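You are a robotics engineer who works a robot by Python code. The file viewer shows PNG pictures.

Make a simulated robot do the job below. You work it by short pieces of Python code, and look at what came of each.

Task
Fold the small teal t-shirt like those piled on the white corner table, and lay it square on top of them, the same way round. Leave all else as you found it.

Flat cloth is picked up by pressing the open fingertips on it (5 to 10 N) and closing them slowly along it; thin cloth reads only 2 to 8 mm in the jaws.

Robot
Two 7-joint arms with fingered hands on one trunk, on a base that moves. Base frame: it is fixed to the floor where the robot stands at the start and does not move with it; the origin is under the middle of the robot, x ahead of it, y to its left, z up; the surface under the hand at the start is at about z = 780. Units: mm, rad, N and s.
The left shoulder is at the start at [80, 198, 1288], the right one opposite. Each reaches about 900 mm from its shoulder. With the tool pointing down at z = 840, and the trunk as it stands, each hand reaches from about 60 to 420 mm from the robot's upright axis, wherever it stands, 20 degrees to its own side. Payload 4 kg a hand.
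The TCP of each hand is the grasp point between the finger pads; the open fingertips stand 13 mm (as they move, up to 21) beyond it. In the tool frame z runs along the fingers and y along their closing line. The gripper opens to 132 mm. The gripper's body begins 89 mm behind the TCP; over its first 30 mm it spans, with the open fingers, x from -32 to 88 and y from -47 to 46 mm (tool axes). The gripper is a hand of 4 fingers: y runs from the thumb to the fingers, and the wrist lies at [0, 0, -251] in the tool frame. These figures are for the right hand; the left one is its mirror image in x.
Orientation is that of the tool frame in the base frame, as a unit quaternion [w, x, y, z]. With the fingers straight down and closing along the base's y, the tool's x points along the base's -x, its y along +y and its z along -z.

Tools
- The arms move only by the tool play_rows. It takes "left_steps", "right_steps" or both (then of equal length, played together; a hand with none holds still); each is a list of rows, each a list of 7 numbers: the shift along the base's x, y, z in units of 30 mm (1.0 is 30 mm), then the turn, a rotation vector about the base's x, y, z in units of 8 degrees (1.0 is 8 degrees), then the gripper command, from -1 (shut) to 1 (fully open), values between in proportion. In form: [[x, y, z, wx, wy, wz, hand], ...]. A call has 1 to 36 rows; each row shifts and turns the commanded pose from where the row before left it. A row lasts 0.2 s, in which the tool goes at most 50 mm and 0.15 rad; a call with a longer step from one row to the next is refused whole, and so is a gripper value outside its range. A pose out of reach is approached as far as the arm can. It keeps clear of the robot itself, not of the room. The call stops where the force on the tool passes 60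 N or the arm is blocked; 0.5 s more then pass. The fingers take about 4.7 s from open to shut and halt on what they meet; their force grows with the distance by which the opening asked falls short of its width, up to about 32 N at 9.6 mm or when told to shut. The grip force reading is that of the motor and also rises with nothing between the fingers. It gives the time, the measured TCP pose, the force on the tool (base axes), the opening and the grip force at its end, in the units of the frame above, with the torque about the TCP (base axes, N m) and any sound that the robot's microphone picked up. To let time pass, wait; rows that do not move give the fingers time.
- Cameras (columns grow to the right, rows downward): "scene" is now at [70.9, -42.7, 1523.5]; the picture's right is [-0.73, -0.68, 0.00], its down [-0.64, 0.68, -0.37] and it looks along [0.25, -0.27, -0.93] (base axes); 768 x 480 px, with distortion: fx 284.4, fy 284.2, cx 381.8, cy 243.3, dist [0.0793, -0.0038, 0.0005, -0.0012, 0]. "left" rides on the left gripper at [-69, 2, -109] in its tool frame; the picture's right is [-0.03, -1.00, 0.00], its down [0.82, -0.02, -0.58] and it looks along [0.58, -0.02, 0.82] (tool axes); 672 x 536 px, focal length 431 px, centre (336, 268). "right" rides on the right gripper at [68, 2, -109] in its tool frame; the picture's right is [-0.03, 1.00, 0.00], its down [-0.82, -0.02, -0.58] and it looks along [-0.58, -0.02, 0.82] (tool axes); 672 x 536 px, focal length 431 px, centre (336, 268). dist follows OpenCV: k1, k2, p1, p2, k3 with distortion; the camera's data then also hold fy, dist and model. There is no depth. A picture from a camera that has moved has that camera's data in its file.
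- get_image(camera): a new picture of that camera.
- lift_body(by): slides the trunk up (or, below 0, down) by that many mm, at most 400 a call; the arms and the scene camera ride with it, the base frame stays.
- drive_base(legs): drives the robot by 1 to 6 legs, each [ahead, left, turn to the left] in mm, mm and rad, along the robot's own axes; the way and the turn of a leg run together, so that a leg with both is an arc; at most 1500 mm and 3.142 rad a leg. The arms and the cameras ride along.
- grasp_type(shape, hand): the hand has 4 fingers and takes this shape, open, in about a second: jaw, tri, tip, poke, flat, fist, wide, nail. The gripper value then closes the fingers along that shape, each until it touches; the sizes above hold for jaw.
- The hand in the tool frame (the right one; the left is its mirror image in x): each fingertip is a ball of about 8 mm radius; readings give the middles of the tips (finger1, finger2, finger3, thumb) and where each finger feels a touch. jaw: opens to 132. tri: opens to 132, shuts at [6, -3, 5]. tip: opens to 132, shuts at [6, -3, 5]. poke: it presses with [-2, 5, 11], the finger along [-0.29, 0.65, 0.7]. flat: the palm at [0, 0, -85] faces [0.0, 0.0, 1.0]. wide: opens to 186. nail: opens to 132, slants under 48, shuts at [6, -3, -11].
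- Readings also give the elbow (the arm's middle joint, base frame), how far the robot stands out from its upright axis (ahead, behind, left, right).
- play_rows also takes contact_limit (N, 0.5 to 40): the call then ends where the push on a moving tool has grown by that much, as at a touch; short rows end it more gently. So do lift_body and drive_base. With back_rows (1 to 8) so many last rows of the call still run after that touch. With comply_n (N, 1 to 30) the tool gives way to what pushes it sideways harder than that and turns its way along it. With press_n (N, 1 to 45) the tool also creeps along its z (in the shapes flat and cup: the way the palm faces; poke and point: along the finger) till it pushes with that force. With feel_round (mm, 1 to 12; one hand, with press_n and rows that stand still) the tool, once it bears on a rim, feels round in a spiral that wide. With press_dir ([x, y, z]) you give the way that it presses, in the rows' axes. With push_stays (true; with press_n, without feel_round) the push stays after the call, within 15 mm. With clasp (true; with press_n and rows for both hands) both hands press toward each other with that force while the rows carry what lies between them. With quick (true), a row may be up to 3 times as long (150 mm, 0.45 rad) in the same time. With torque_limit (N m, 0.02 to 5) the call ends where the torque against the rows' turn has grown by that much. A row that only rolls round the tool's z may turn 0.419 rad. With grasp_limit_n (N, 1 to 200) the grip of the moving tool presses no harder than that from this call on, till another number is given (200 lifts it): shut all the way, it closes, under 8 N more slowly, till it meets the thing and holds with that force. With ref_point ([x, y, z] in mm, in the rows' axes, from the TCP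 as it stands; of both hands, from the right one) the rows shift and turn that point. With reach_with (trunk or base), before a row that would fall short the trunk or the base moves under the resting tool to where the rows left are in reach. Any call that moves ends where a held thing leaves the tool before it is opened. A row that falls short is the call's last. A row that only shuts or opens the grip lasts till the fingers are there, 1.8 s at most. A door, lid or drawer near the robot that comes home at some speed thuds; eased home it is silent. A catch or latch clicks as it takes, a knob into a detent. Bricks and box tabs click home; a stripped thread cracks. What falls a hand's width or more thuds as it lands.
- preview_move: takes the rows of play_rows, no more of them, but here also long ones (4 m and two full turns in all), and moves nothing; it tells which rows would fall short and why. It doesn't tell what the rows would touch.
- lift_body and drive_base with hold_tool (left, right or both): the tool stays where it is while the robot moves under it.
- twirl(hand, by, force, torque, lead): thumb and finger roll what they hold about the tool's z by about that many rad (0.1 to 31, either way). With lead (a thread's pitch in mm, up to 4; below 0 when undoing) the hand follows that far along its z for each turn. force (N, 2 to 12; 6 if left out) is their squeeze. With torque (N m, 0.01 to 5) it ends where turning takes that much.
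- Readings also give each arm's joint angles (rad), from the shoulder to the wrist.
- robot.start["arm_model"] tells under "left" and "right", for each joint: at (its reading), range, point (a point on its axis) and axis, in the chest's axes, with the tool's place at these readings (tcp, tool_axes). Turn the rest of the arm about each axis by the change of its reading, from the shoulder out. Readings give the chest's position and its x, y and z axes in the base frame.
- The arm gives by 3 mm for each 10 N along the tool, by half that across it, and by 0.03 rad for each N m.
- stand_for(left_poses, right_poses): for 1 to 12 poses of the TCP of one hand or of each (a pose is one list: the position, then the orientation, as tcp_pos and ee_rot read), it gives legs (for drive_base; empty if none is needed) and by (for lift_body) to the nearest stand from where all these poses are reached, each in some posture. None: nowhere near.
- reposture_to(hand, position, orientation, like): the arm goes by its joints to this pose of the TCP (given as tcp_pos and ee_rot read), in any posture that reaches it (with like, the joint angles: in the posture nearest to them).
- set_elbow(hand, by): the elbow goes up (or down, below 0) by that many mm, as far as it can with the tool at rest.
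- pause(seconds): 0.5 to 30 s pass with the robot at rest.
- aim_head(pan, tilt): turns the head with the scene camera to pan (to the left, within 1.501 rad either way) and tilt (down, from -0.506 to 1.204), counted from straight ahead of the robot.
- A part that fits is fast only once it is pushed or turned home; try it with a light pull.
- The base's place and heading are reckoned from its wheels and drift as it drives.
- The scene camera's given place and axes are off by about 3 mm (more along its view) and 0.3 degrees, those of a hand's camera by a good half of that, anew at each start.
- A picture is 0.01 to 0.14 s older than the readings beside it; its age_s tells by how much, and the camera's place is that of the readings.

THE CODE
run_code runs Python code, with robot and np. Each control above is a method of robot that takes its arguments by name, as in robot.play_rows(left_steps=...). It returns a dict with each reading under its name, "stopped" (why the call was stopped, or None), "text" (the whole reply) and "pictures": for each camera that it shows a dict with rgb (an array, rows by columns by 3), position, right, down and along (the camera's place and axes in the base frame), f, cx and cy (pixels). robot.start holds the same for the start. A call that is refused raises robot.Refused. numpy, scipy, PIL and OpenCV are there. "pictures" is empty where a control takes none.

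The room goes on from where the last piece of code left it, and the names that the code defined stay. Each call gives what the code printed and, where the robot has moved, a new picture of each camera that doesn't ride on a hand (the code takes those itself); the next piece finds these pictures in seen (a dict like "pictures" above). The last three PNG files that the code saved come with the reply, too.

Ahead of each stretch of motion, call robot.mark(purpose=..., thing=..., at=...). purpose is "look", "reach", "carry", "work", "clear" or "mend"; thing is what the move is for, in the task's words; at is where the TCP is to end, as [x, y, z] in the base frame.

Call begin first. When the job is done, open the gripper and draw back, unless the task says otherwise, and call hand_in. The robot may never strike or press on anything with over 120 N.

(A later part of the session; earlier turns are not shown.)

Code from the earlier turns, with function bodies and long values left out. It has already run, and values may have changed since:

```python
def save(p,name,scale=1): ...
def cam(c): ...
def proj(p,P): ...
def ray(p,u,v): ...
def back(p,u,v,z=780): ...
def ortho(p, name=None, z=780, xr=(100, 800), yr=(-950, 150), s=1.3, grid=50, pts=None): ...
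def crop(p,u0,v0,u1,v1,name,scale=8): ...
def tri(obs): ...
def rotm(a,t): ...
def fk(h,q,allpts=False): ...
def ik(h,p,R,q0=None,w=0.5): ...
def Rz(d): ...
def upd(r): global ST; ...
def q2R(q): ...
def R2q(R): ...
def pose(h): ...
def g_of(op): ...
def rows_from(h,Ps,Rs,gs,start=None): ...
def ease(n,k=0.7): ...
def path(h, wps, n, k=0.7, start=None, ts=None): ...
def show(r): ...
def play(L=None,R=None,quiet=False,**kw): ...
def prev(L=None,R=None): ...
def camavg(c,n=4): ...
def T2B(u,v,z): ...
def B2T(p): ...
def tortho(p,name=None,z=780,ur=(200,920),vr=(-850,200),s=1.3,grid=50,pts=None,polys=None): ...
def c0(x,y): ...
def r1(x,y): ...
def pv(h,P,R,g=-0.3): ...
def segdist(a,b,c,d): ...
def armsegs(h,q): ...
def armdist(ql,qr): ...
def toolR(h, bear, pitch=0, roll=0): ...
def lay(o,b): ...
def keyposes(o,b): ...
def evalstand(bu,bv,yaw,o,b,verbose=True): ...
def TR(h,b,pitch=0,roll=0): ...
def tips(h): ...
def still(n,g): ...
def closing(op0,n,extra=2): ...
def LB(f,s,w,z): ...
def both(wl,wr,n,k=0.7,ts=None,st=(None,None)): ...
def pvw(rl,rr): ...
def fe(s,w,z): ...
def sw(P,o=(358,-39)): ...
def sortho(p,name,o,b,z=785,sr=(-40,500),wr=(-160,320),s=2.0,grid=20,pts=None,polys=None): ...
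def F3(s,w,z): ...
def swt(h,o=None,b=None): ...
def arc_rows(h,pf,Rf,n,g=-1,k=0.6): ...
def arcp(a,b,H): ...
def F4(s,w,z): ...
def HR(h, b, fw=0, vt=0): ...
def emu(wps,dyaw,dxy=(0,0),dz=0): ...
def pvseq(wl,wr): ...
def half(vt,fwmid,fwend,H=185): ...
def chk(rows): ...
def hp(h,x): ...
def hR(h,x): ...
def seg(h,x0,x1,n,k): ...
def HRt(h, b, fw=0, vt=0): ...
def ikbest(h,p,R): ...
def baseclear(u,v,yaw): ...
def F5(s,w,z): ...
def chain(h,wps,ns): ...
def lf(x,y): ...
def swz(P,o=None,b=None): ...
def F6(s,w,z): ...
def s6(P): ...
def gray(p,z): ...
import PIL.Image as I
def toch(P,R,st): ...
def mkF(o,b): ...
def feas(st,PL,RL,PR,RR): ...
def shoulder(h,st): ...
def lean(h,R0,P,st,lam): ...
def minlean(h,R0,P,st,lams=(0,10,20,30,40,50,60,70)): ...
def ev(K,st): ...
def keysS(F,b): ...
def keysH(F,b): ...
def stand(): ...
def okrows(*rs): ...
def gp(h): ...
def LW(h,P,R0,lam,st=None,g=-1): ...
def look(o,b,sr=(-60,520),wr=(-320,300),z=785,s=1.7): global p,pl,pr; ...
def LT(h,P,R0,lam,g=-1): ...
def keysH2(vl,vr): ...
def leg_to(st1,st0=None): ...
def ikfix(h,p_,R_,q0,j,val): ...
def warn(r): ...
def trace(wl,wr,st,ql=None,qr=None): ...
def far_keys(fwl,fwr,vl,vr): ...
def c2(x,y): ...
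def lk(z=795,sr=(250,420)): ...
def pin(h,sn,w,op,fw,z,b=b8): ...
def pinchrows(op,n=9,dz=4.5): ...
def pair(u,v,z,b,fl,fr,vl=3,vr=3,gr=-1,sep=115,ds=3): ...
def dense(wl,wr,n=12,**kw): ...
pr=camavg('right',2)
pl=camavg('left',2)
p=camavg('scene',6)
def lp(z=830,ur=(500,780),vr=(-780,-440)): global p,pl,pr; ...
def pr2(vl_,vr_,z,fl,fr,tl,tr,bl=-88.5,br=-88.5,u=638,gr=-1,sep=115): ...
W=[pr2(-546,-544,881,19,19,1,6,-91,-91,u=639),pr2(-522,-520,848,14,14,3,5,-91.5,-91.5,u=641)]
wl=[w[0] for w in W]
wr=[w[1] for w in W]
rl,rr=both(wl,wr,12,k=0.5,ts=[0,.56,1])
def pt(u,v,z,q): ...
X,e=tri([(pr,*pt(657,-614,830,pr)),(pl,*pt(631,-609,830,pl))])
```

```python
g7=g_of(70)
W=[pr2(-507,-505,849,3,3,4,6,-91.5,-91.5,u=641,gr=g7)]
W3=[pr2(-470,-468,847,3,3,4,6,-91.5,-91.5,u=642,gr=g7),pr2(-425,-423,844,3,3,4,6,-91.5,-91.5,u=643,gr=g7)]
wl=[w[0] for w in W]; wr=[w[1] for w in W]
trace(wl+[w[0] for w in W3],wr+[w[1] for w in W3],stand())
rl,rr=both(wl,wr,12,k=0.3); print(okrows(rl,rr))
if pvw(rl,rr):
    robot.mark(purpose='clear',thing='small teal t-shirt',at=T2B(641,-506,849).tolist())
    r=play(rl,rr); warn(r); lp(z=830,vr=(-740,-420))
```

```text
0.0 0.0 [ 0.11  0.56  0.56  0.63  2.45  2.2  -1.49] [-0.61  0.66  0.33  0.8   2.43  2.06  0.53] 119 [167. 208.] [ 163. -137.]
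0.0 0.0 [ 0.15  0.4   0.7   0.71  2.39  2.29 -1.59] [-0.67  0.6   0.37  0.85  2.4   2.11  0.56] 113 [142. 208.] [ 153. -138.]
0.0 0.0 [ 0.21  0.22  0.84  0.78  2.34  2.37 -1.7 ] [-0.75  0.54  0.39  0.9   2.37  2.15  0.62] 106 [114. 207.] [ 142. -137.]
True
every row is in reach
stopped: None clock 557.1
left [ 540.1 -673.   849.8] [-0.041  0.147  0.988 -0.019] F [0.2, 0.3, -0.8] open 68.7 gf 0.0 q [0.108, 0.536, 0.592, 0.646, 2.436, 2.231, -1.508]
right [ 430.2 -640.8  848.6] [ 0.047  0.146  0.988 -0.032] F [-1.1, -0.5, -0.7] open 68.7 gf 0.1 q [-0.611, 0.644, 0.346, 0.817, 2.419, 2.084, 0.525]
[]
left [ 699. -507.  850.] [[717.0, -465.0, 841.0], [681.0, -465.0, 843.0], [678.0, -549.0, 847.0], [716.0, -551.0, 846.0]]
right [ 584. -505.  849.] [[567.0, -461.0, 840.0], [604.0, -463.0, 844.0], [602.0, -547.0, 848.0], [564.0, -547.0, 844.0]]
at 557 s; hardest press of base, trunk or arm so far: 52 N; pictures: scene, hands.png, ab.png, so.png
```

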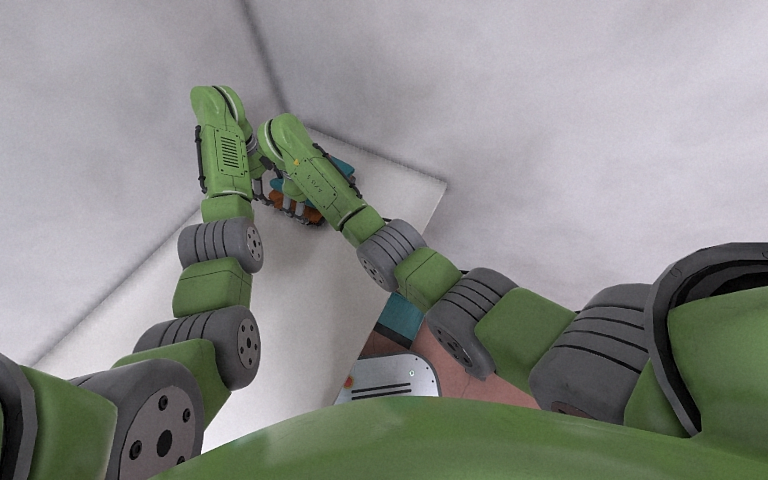

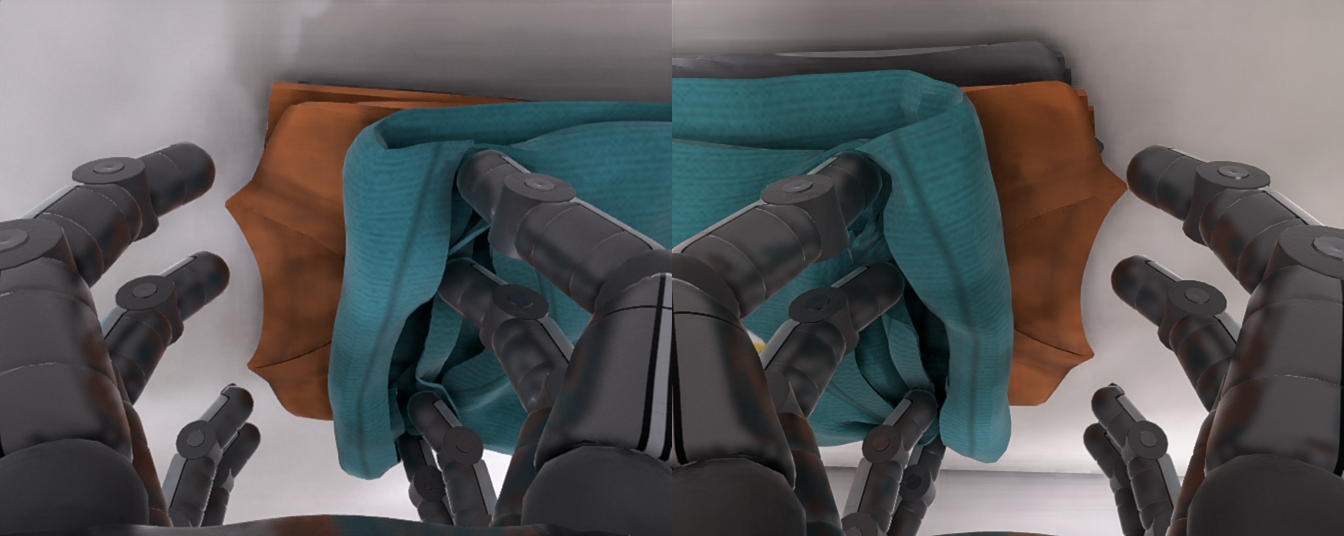

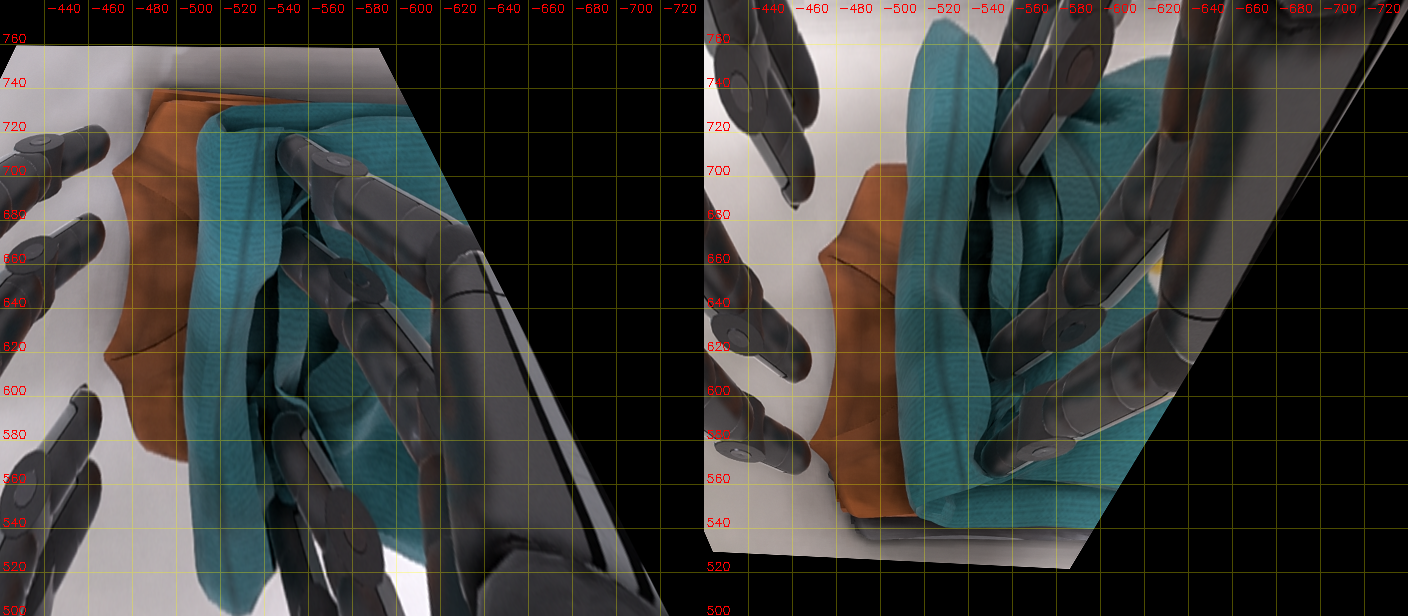

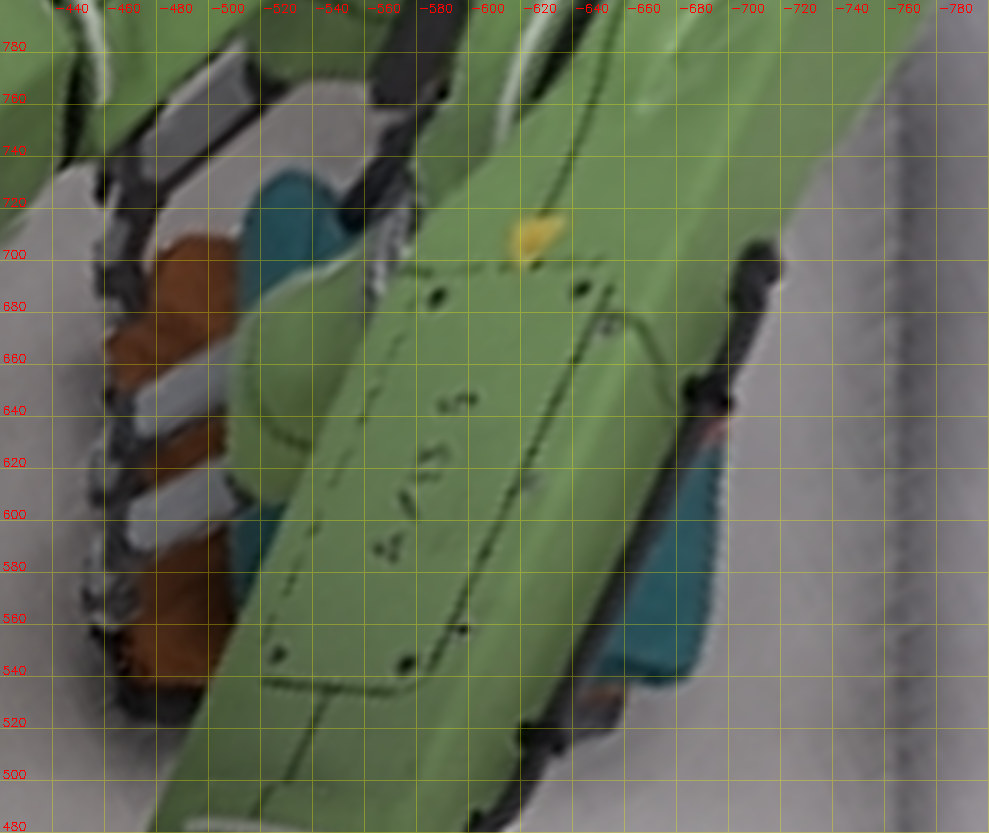

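```python
I.fromarray(pl['rgb'][80:500,300:620].astype(np.uint8)).resize((800,1050),I.LANCZOS).save('cl.png')
I.fromarray(pr['rgb'][60:480,60:380].astype(np.uint8)).resize((800,1050),I.LANCZOS).save('cr.png')
rows=[]
for z in (835,845,855):
    rows.append(np.hstack([tortho(q,None,z=z,ur=(560,720),vr=(-620,-490),s=3.5) for q in (pl,pr)]))
I.fromarray(np.vstack(rows).astype(np.uint8)).save('sweep.png')
```

```text
at 557 s; hardest press of base, trunk or arm so far: 52 N; pictures: cl.png, cr.png, sweep.png
```

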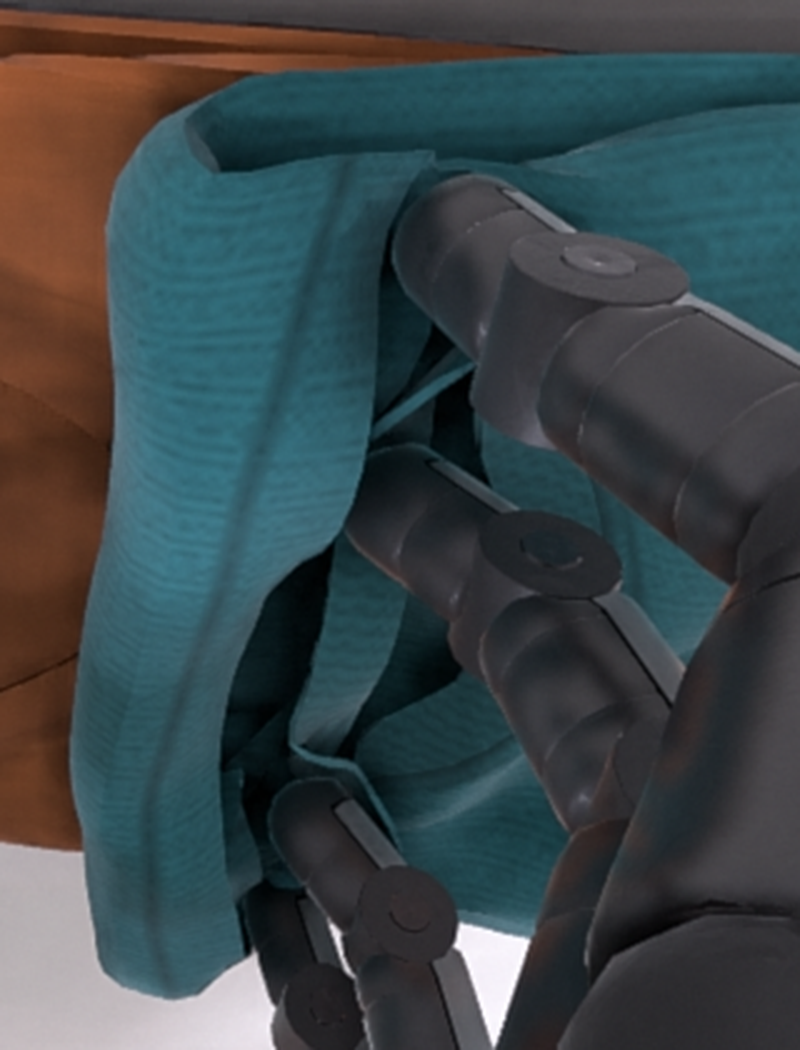

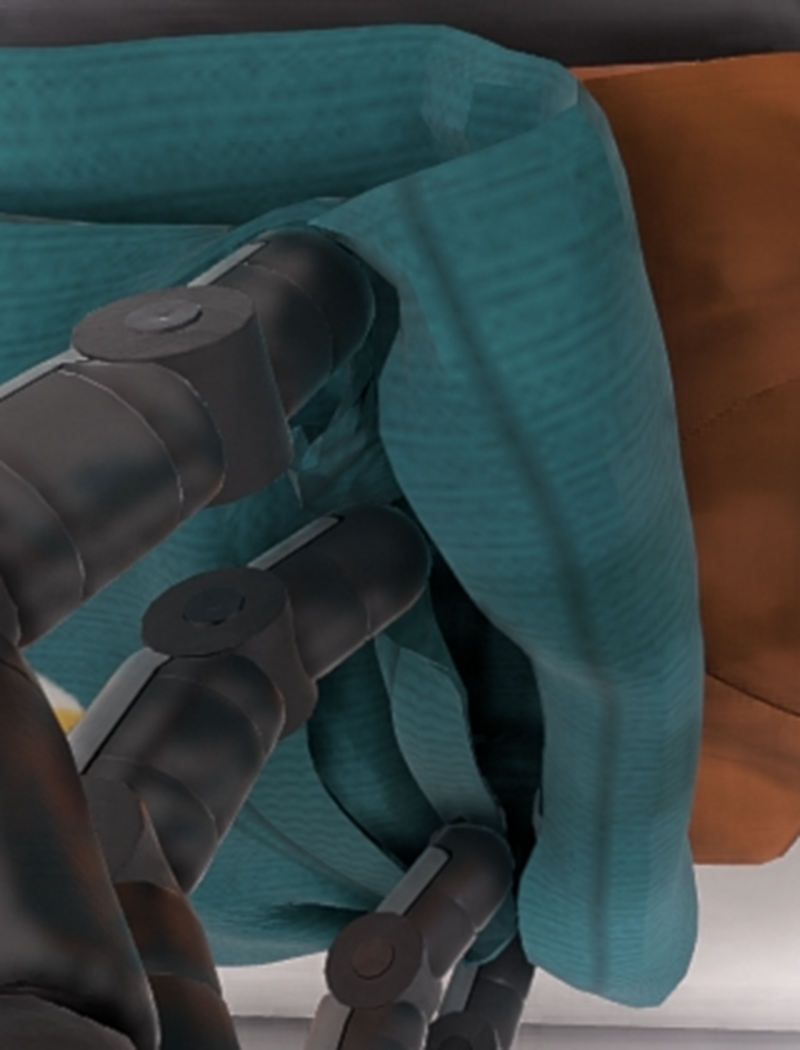

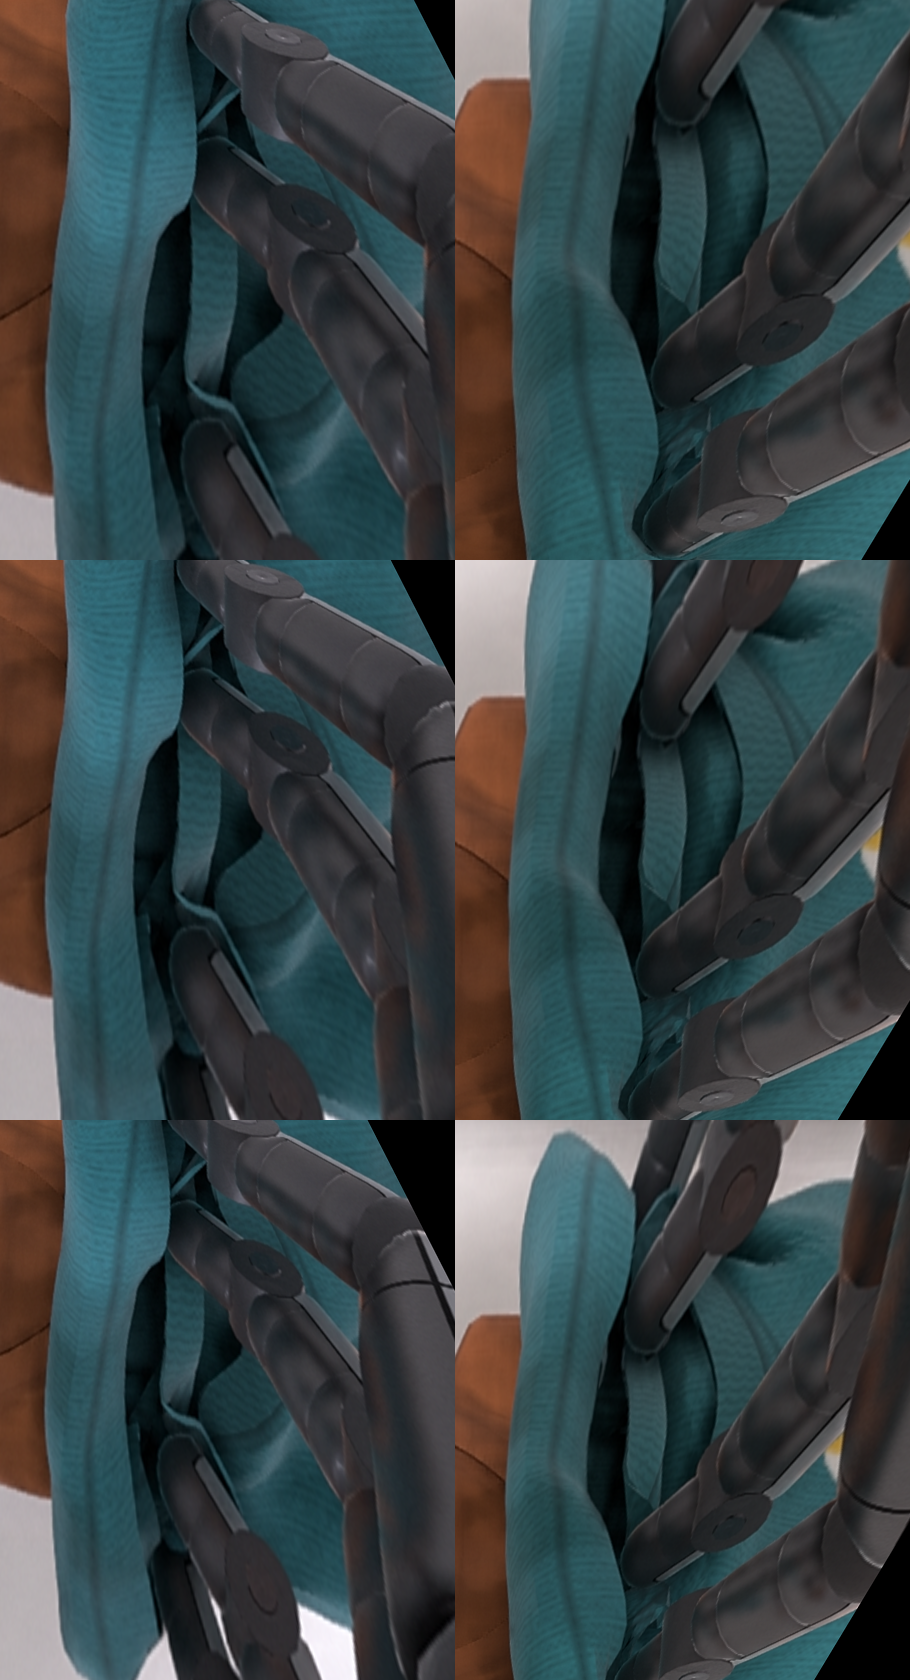

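```python
W=[pr2(-500,-498,844,3,3,3,4,-91.5,-91.5,u=641,gr=g7),pr2(-468,-466,842,3,3,4,5,-91.5,-91.5,u=642,gr=g7)]
wl=[w[0] for w in W]; wr=[w[1] for w in W]
trace(wl,wr,stand())
rl,rr=both(wl,wr,9,k=0.4,ts=[0,.25,1]); print(okrows(rl,rr))
robot.mark(purpose='work',thing='small teal t-shirt',at=T2B(643,-425,842).tolist())
r=play(rl,rr); warn(r); lp(z=830,vr=(-740,-420))
```

```text
0.0 0.0 [ 0.11  0.51  0.59  0.67  2.44  2.2  -1.5 ] [-0.62  0.7   0.31  0.76  2.42  2.07  0.54] 109 [160. 208.] [ 166. -133.]
0.0 0.0 [ 0.15  0.39  0.69  0.72  2.4   2.28 -1.59] [-0.67  0.62  0.35  0.83  2.4   2.1   0.57] 110 [141. 208.] [ 154. -135.]
True
stopped: None clock 559.4
left [ 551.6 -635.9  841.5] [-0.037  0.146  0.988 -0.021] F [0.8, -0.9, 0.4] open 69.7 gf 0.0 q [0.154, 0.363, 0.716, 0.737, 2.391, 2.295, -1.593]
right [ 440.5 -603.9  842.1] [ 0.039  0.146  0.988 -0.033] F [-0.4, -2.2, 1.5] open 69.4 gf 0.0 q [-0.679, 0.597, 0.368, 0.85, 2.382, 2.121, 0.567]
[]
left [ 700. -468.  842.] [[718.0, -426.0, 833.0], [683.0, -425.0, 834.0], [681.0, -510.0, 840.0], [717.0, -512.0, 838.0]]
right [ 584. -466.  842.] [[567.0, -423.0, 833.0], [604.0, -425.0, 837.0], [601.0, -510.0, 840.0], [565.0, -509.0, 838.0]]
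at 559 s; hardest press of base, trunk or arm so far: 52 N; pictures: scene, hands.png, ab.png, so.png
```

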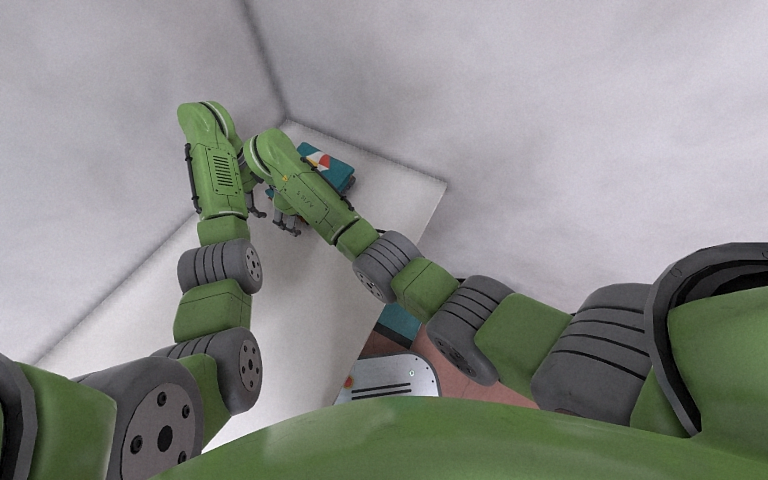

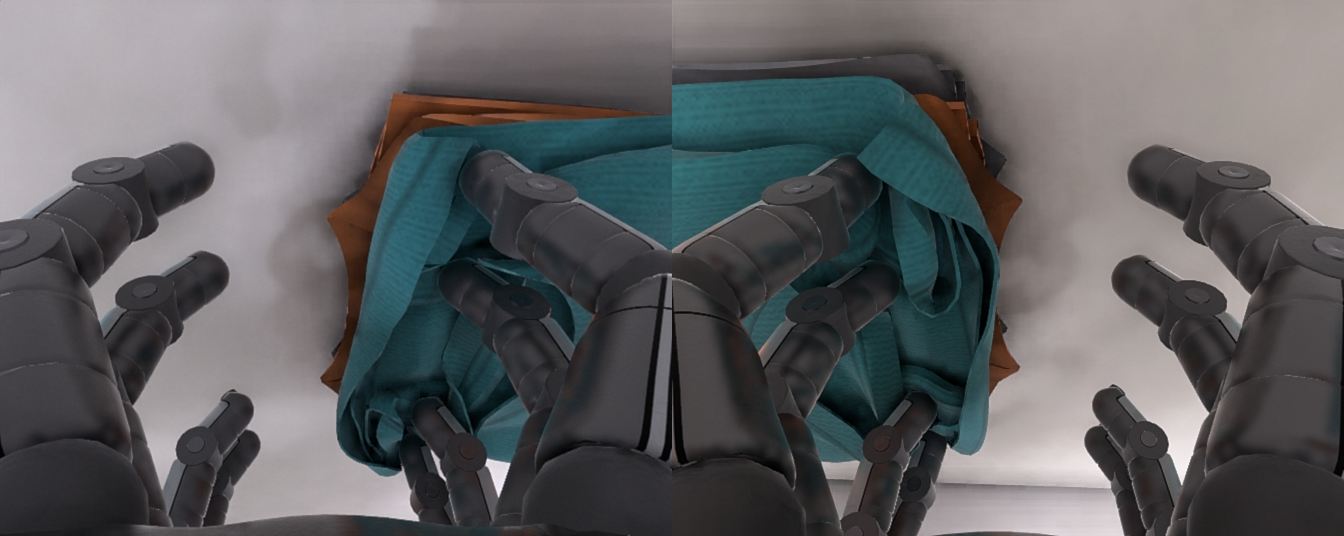

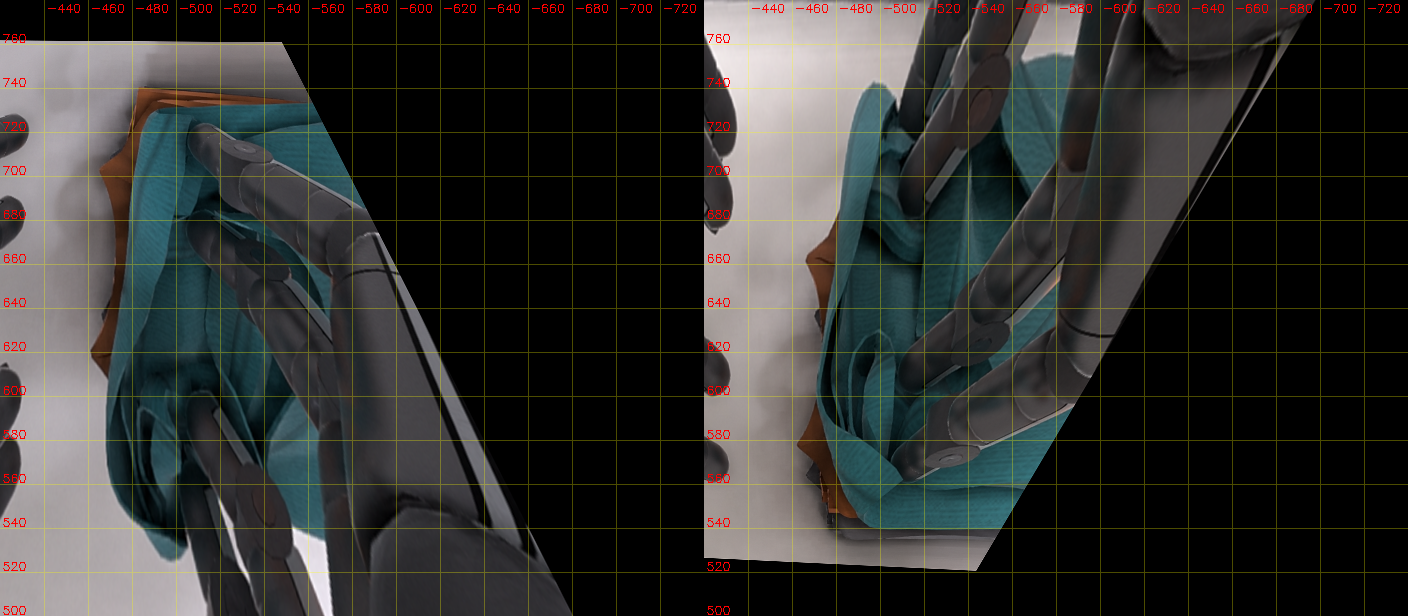

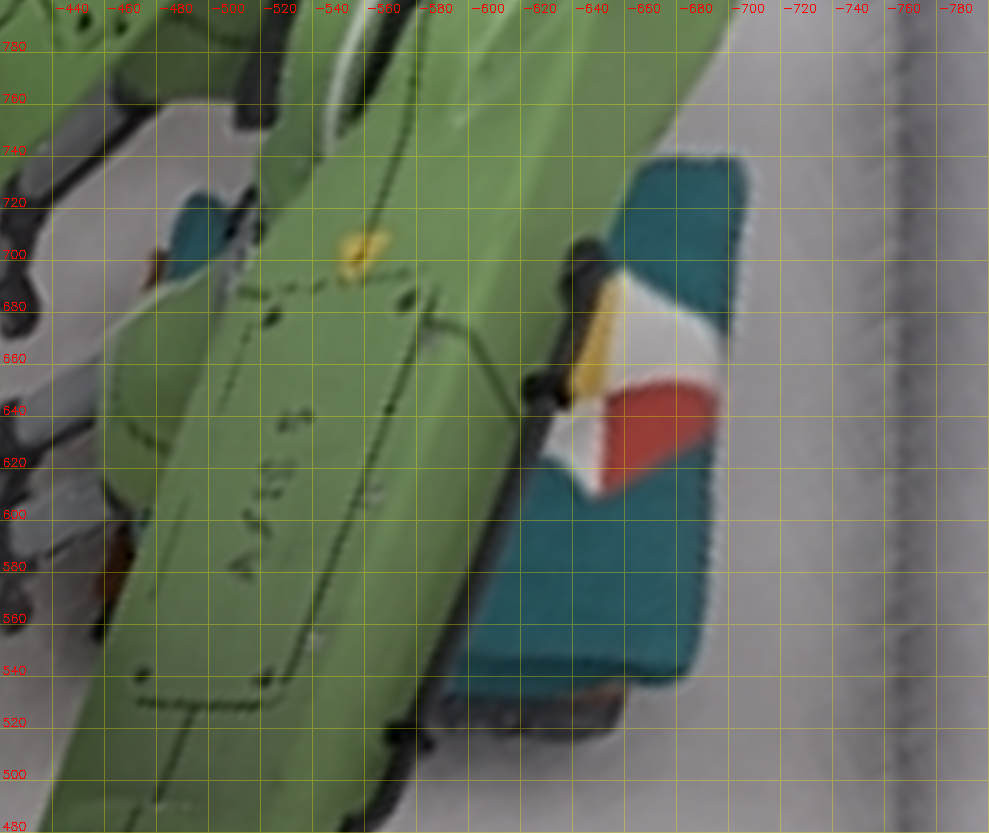

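```python
W=[pr2(-450,-448,840,5,5,4,6,-91.5,-91.5,u=642,gr=g7),pr2(-413,-412,833,7,7,5,7,-91.5,-91.5,u=642,gr=g7),pr2(-408,-407,880,7,7,5,7,-91.5,-91.5,u=642,gr=g7),pr2(-450,-448,900,7,7,4,6,-91.5,-91.5,u=642,gr=g7)]
wl=[w[0] for w in W]; wr=[w[1] for w in W]
trace(wl,wr,stand())
rl,rr=both(wl,wr,17,k=0.4,ts=[0,.2,.52,.76,1]); print(okrows(rl,rr))
if pvw(rl,rr):
    r=play(rl,rr); warn(r); lp(z=830,vr=(-740,-420))
```

```text
0.0 0.0 [ 0.19  0.29  0.75  0.79  2.42  2.3  -1.63] [-0.72  0.56  0.37  0.89  2.36  2.1   0.61] 110 [125. 208.] [ 145. -138.]
0.0 0.0 [ 0.26  0.15  0.83  0.88  2.43  2.34 -1.71] [-0.8   0.5   0.39  0.95  2.33  2.1   0.68] 109 [103. 205.] [ 134. -139.]
0.0 0.0 [ 0.27  0.12  1.    0.82  2.32  2.5  -1.82] [-0.81  0.48  0.51  0.95  2.22  2.26  0.57] 108 [ 98. 204.] [ 132. -140.]
0.0 0.0 [ 0.2   0.26  0.93  0.76  2.32  2.48 -1.74] [-0.73  0.55  0.52  0.88  2.2   2.3   0.48] 109 [121. 207.] [ 143. -138.]
True
every row is in reach
stopped: None clock 563.2
left [ 555.7 -619.2  899.8] [-0.043  0.15   0.986 -0.056] F [0.3, -0.3, 1.5] open 70.0 gf 0.0 q [0.202, 0.241, 0.937, 0.789, 2.304, 2.498, -1.761]
right [ 445.6 -586.8  899.6] [ 0.045  0.14   0.987 -0.065] F [0.6, 0.3, -0.4] open 69.7 gf 0.1 q [-0.735, 0.532, 0.529, 0.908, 2.194, 2.32, 0.463]
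[]
left [ 699. -451.  900.] [[718.0, -410.0, 888.0], [683.0, -408.0, 890.0], [680.0, -493.0, 901.0], [717.0, -495.0, 899.0]]
right [ 585. -448.  900.] [[568.0, -406.0, 888.0], [604.0, -407.0, 892.0], [602.0, -492.0, 901.0], [566.0, -492.0, 897.0]]
at 563 s; hardest press of base, trunk or arm so far: 52 N; pictures: scene, hands.png, ab.png, so.png
```

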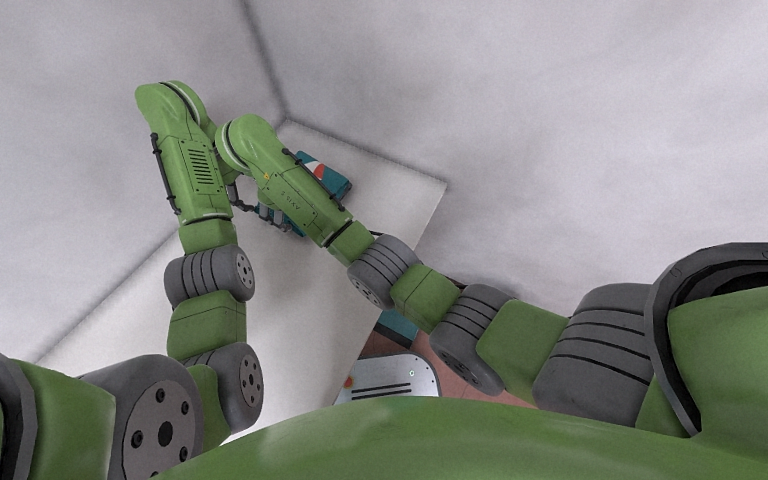

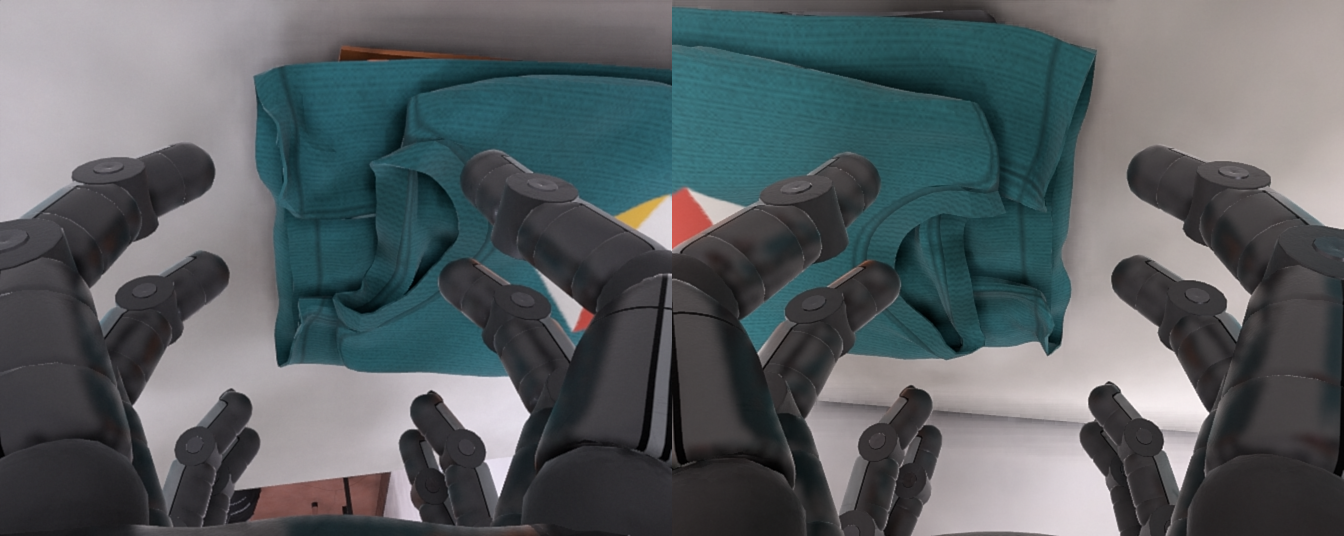

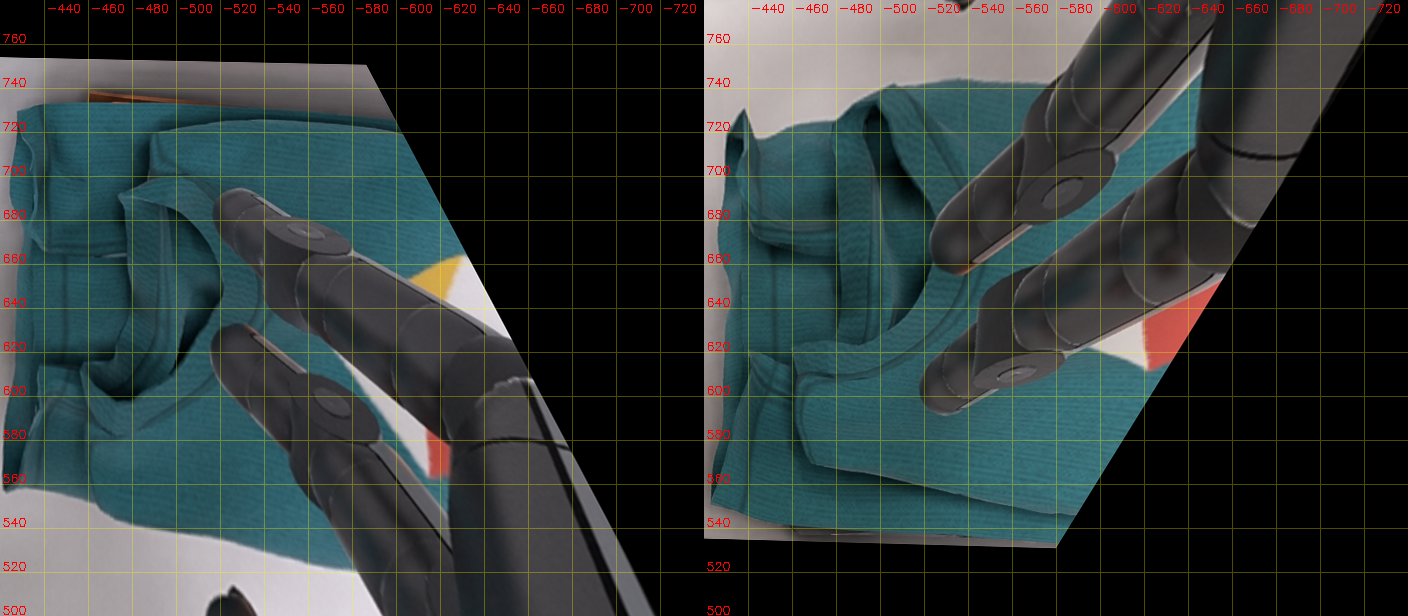

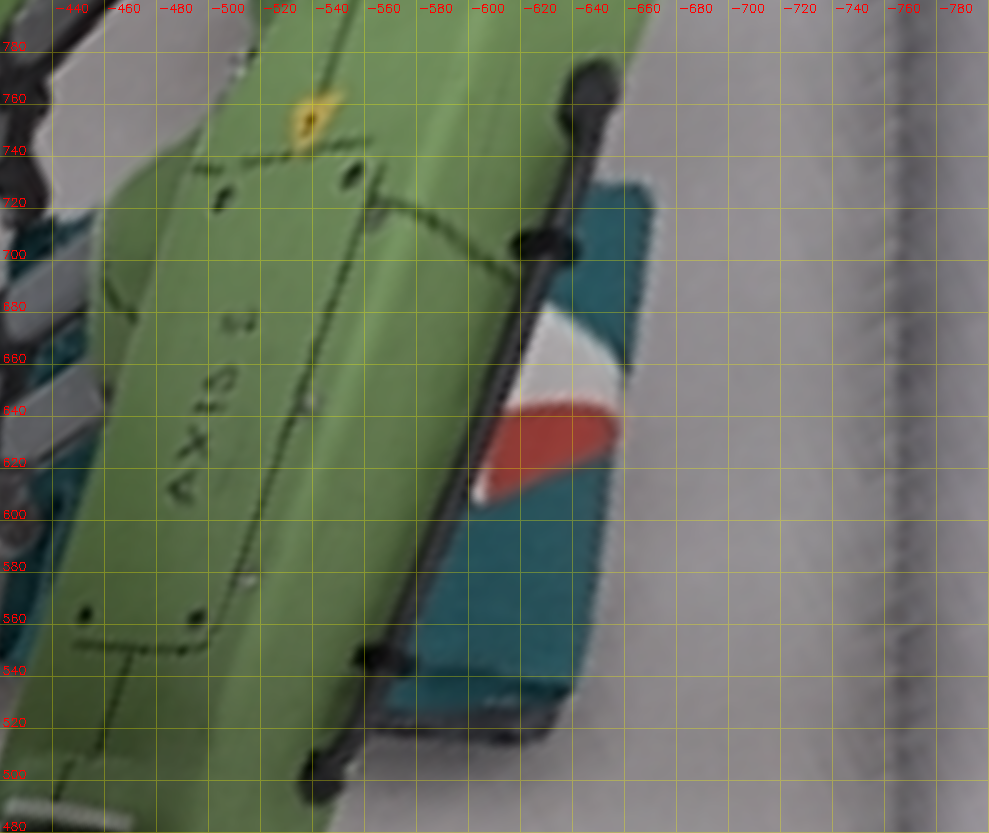

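```python
g10=g_of(100)
W=[pr2(-545,-540,885,5,5,3,5,-92,-92,u=641,gr=g_of(95),sep=113),pr2(-562,-556,860,4,4,3,4,-92,-92,u=640,gr=g10,sep=113),pr2(-562,-556,838,3,3,3,4,-92,-92,u=640,gr=g10,sep=113)]
W3=[pr2(-605,-597,838,3,3,3,4,-90,-90,u=640,gr=g10,sep=113)]
wl=[w[0] for w in W]; wr=[w[1] for w in W]
trace(wl+[W3[0][0]],wr+[W3[0][1]],stand())
rl,rr=both(wl,wr,13,k=0.6,ts=[0,.5,.72,1]); rl+=still(2,g10); rr+=still(2,g10); print(okrows(rl,rr))
pvw(rl,rr)
```

```text
0.0 0.0 [ 0.07  0.69  0.51  0.59  2.47  2.19 -1.45] [-0.57  0.75  0.34  0.74  2.36  2.12  0.46] 113 [185. 206.] [ 175. -135.]
0.0 0.0 [ 0.04  0.82  0.34  0.52  2.54  2.04 -1.35] [-0.54  0.83  0.23  0.66  2.44  2.    0.5 ] 111 [201. 204.] [ 185. -132.]
0.0 0.0 [ 0.04  0.87  0.25  0.48  2.58  1.95 -1.31] [-0.53  0.86  0.17  0.63  2.5   1.92  0.54] 112 [207. 204.] [ 188. -132.]
9.7 0.0 [-0.    1.3  -0.21  0.33  2.71  1.66 -1.11] [-0.47  1.07  0.01  0.47  2.59  1.76  0.52] 115 [240. 199.] [ 209. -130.]
True
every row is in reach
at 563 s; hardest press of base, trunk or arm so far: 52 N; pictures: scene
```

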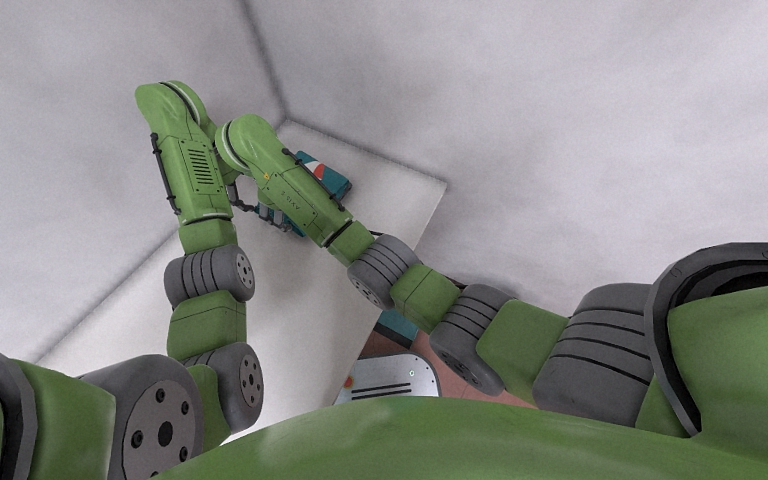

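```python
g9=g_of(90)
W=[pr2(-535,-525,885,6,6,3,5,-92,-92,u=641,gr=g_of(88),sep=113),pr2(-553,-542,860,5,5,3,4,-92,-92,u=640,gr=g9,sep=113),pr2(-553,-542,838,5,5,3,4,-92,-92,u=640,gr=g9,sep=113)]
W3=[pr2(-592,-588,838,6,6,3,4,-88.5,-88.5,u=640,gr=g9,sep=113)]
wl=[w[0] for w in W]; wr=[w[1] for w in W]
trace(wl+[W3[0][0]],wr+[W3[0][1]],stand())
rl,rr=both(wl,wr,12,k=0.6,ts=[0,.48,.72,1]); rl+=still(2,g9); rr+=still(2,g9); print(okrows(rl,rr))
if pvw(rl,rr):
    robot.mark(purpose='mend',thing='pile of t-shirts',at=T2B(640,-590,838).tolist())
    r=play(rl,rr); warn(r); lp(z=830,vr=(-740,-420))
```

```text
0.0 0.0 [ 0.08  0.62  0.57  0.63  2.46  2.22 -1.48] [-0.6   0.71  0.37  0.77  2.33  2.15  0.47] 109 [175. 207.] [ 168. -135.]
0.0 0.0 [ 0.06  0.74  0.42  0.56  2.53  2.08 -1.38] [-0.57  0.78  0.27  0.7   2.41  2.04  0.51] 107 [191. 205.] [ 178. -133.]
0.0 0.0 [ 0.06  0.75  0.36  0.56  2.58  2.   -1.34] [-0.57  0.79  0.22  0.68  2.45  1.95  0.55] 107 [193. 205.] [ 179. -132.]
0.0 0.0 [ 0.02  1.03  0.09  0.42  2.69  1.79 -1.16] [-0.5   0.94  0.11  0.57  2.51  1.82  0.5 ] 116 [222. 202.] [ 197. -131.]
True
every row is in reach
stopped: None clock 566.4
left [ 525.1 -717.7  845.1] [-0.026  0.15   0.988 -0.034] F [-0.4, 0.8, 12.5] open 89.4 gf 0.1 q [0.051, 0.742, 0.37, 0.583, 2.538, 2.042, -1.358]
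right [ 419.9 -676.5  845.9] [ 0.027  0.149  0.988 -0.04 ] F [0.3, 0.6, 15.3] open 88.7 gf 0.0 q [-0.565, 0.798, 0.23, 0.691, 2.44, 1.995, 0.531]
[]
left [ 696. -554.  845.] [[715.0, -501.0, 836.0], [679.0, -501.0, 837.0], [675.0, -608.0, 844.0], [713.0, -608.0, 843.0]]
right [ 584. -542.  846.] [[568.0, -489.0, 837.0], [604.0, -490.0, 837.0], [601.0, -596.0, 845.0], [563.0, -595.0, 843.0]]
at 567 s; hardest press of base, trunk or arm so far: 52 N; pictures: scene, hands.png, ab.png, so.png
```

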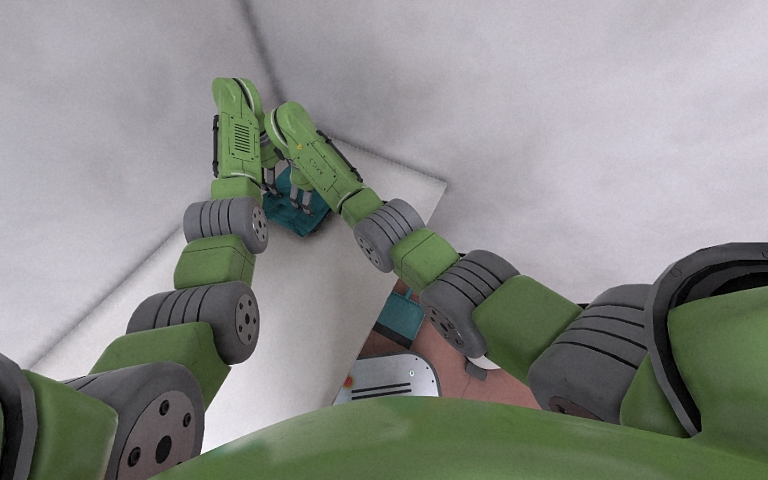

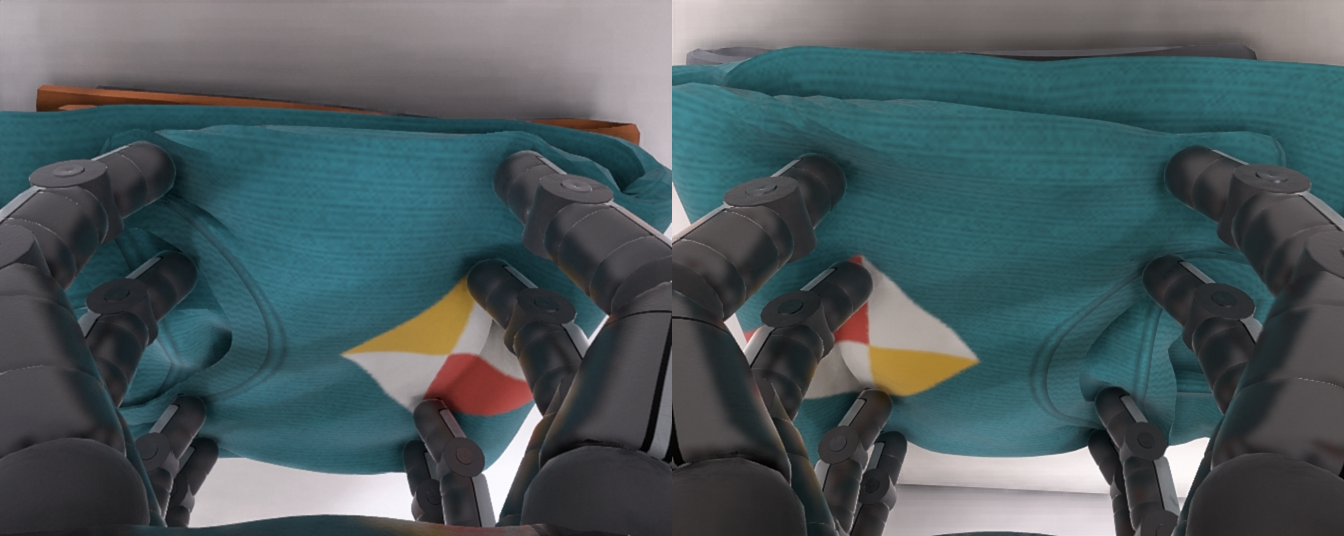

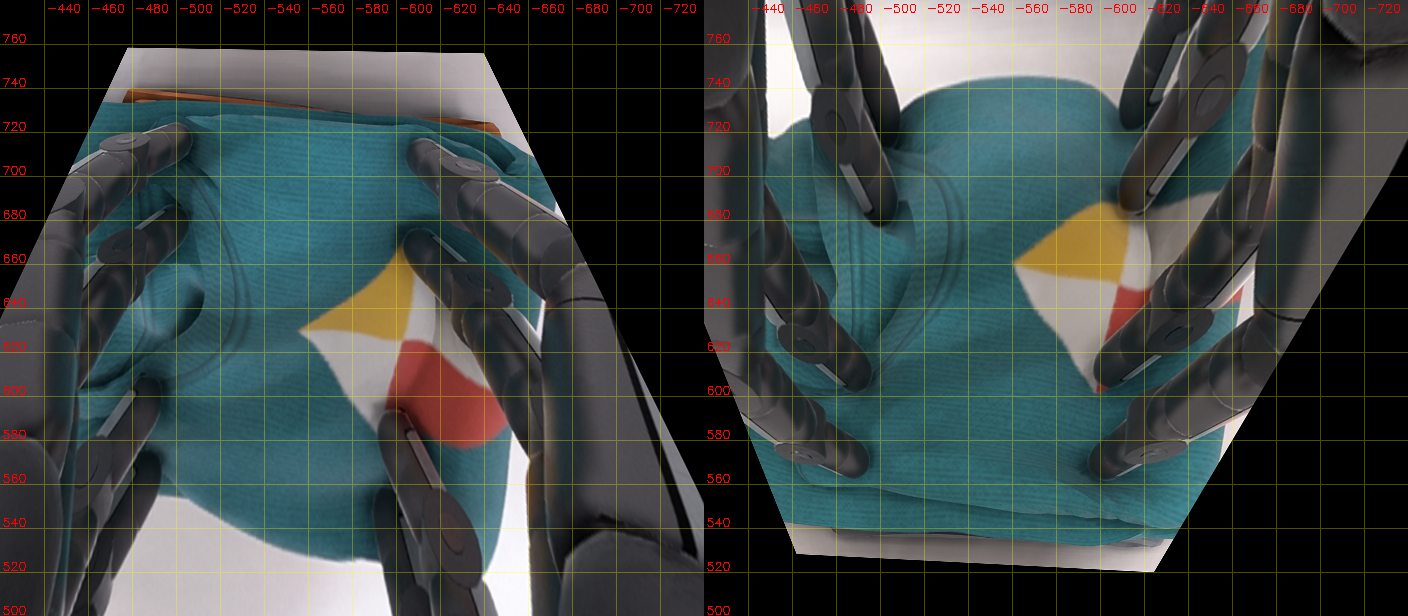

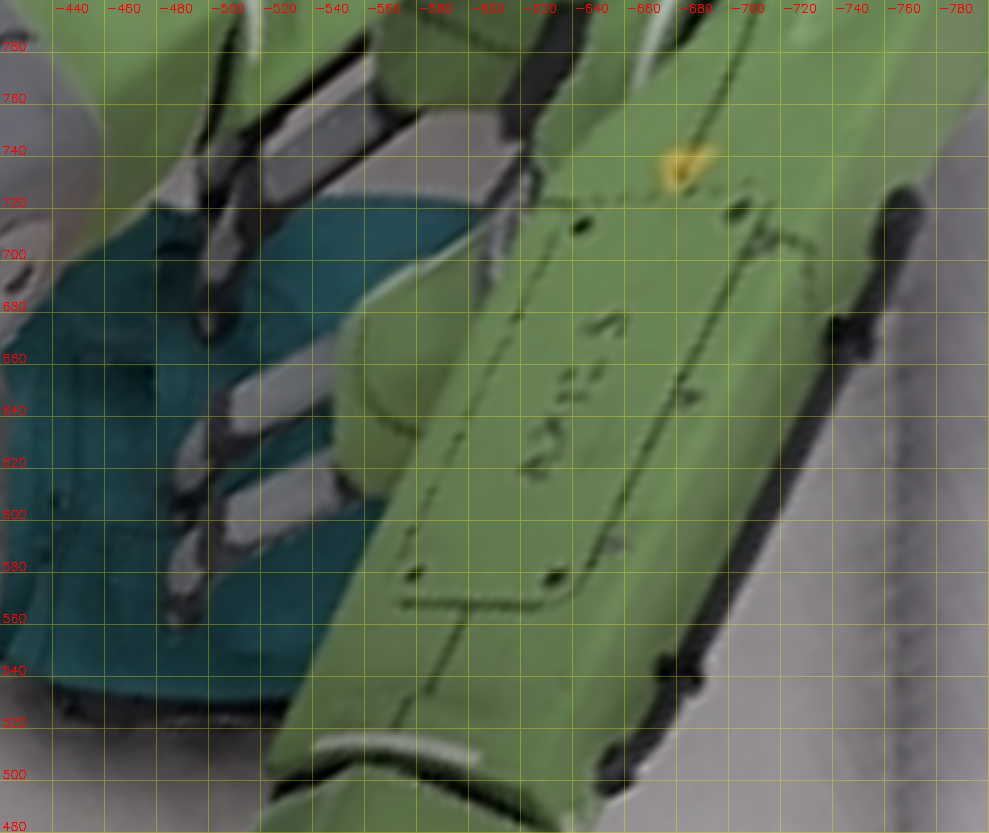

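```python
W=[pr2(-556,-544,849,5,5,3,4,-92,-92,u=640,gr=g9,sep=113),pr2(-596,-590,849,6,6,3,4,-89,-89,u=639,gr=g9,sep=113)]
wl=[w[0] for w in W]; wr=[w[1] for w in W]
rl,rr=both(wl,wr,11,k=0.6,ts=[0,.18,1]); rl+=still(2,g9); rr+=still(2,g9); print(okrows(rl,rr))
if pvw(rl,rr):
    r=play(rl,rr); warn(r); lp(z=812,vr=(-740,-420))
```

```text
True
every row is in reach
stopped: None clock 571.8
left [ 515.1 -756.7  846.8] [-0.035  0.127  0.99  -0.049] F [3.3, 2.4, 6.7] open 66.0 gf 0.8 q [0.023, 1.005, 0.129, 0.44, 2.669, 1.84, -1.19]
right [ 407.3 -720.8  847.9] [ 0.026  0.126  0.99  -0.056] F [0.0, 5.2, 11.6] open 67.3 gf 0.3 q [-0.504, 0.909, 0.154, 0.599, 2.478, 1.883, 0.483]
[]
left [ 697. -594.  847.] [[714.0, -546.0, 836.0], [678.0, -555.0, 838.0], [679.0, -635.0, 847.0], [716.0, -634.0, 845.0]]
right [ 583. -588.  848.] [[565.0, -536.0, 837.0], [602.0, -548.0, 840.0], [602.0, -626.0, 848.0], [566.0, -628.0, 846.0]]
at 572 s; hardest press of base, trunk or arm so far: 52 N; pictures: scene, hands.png, ab.png, so.png
```

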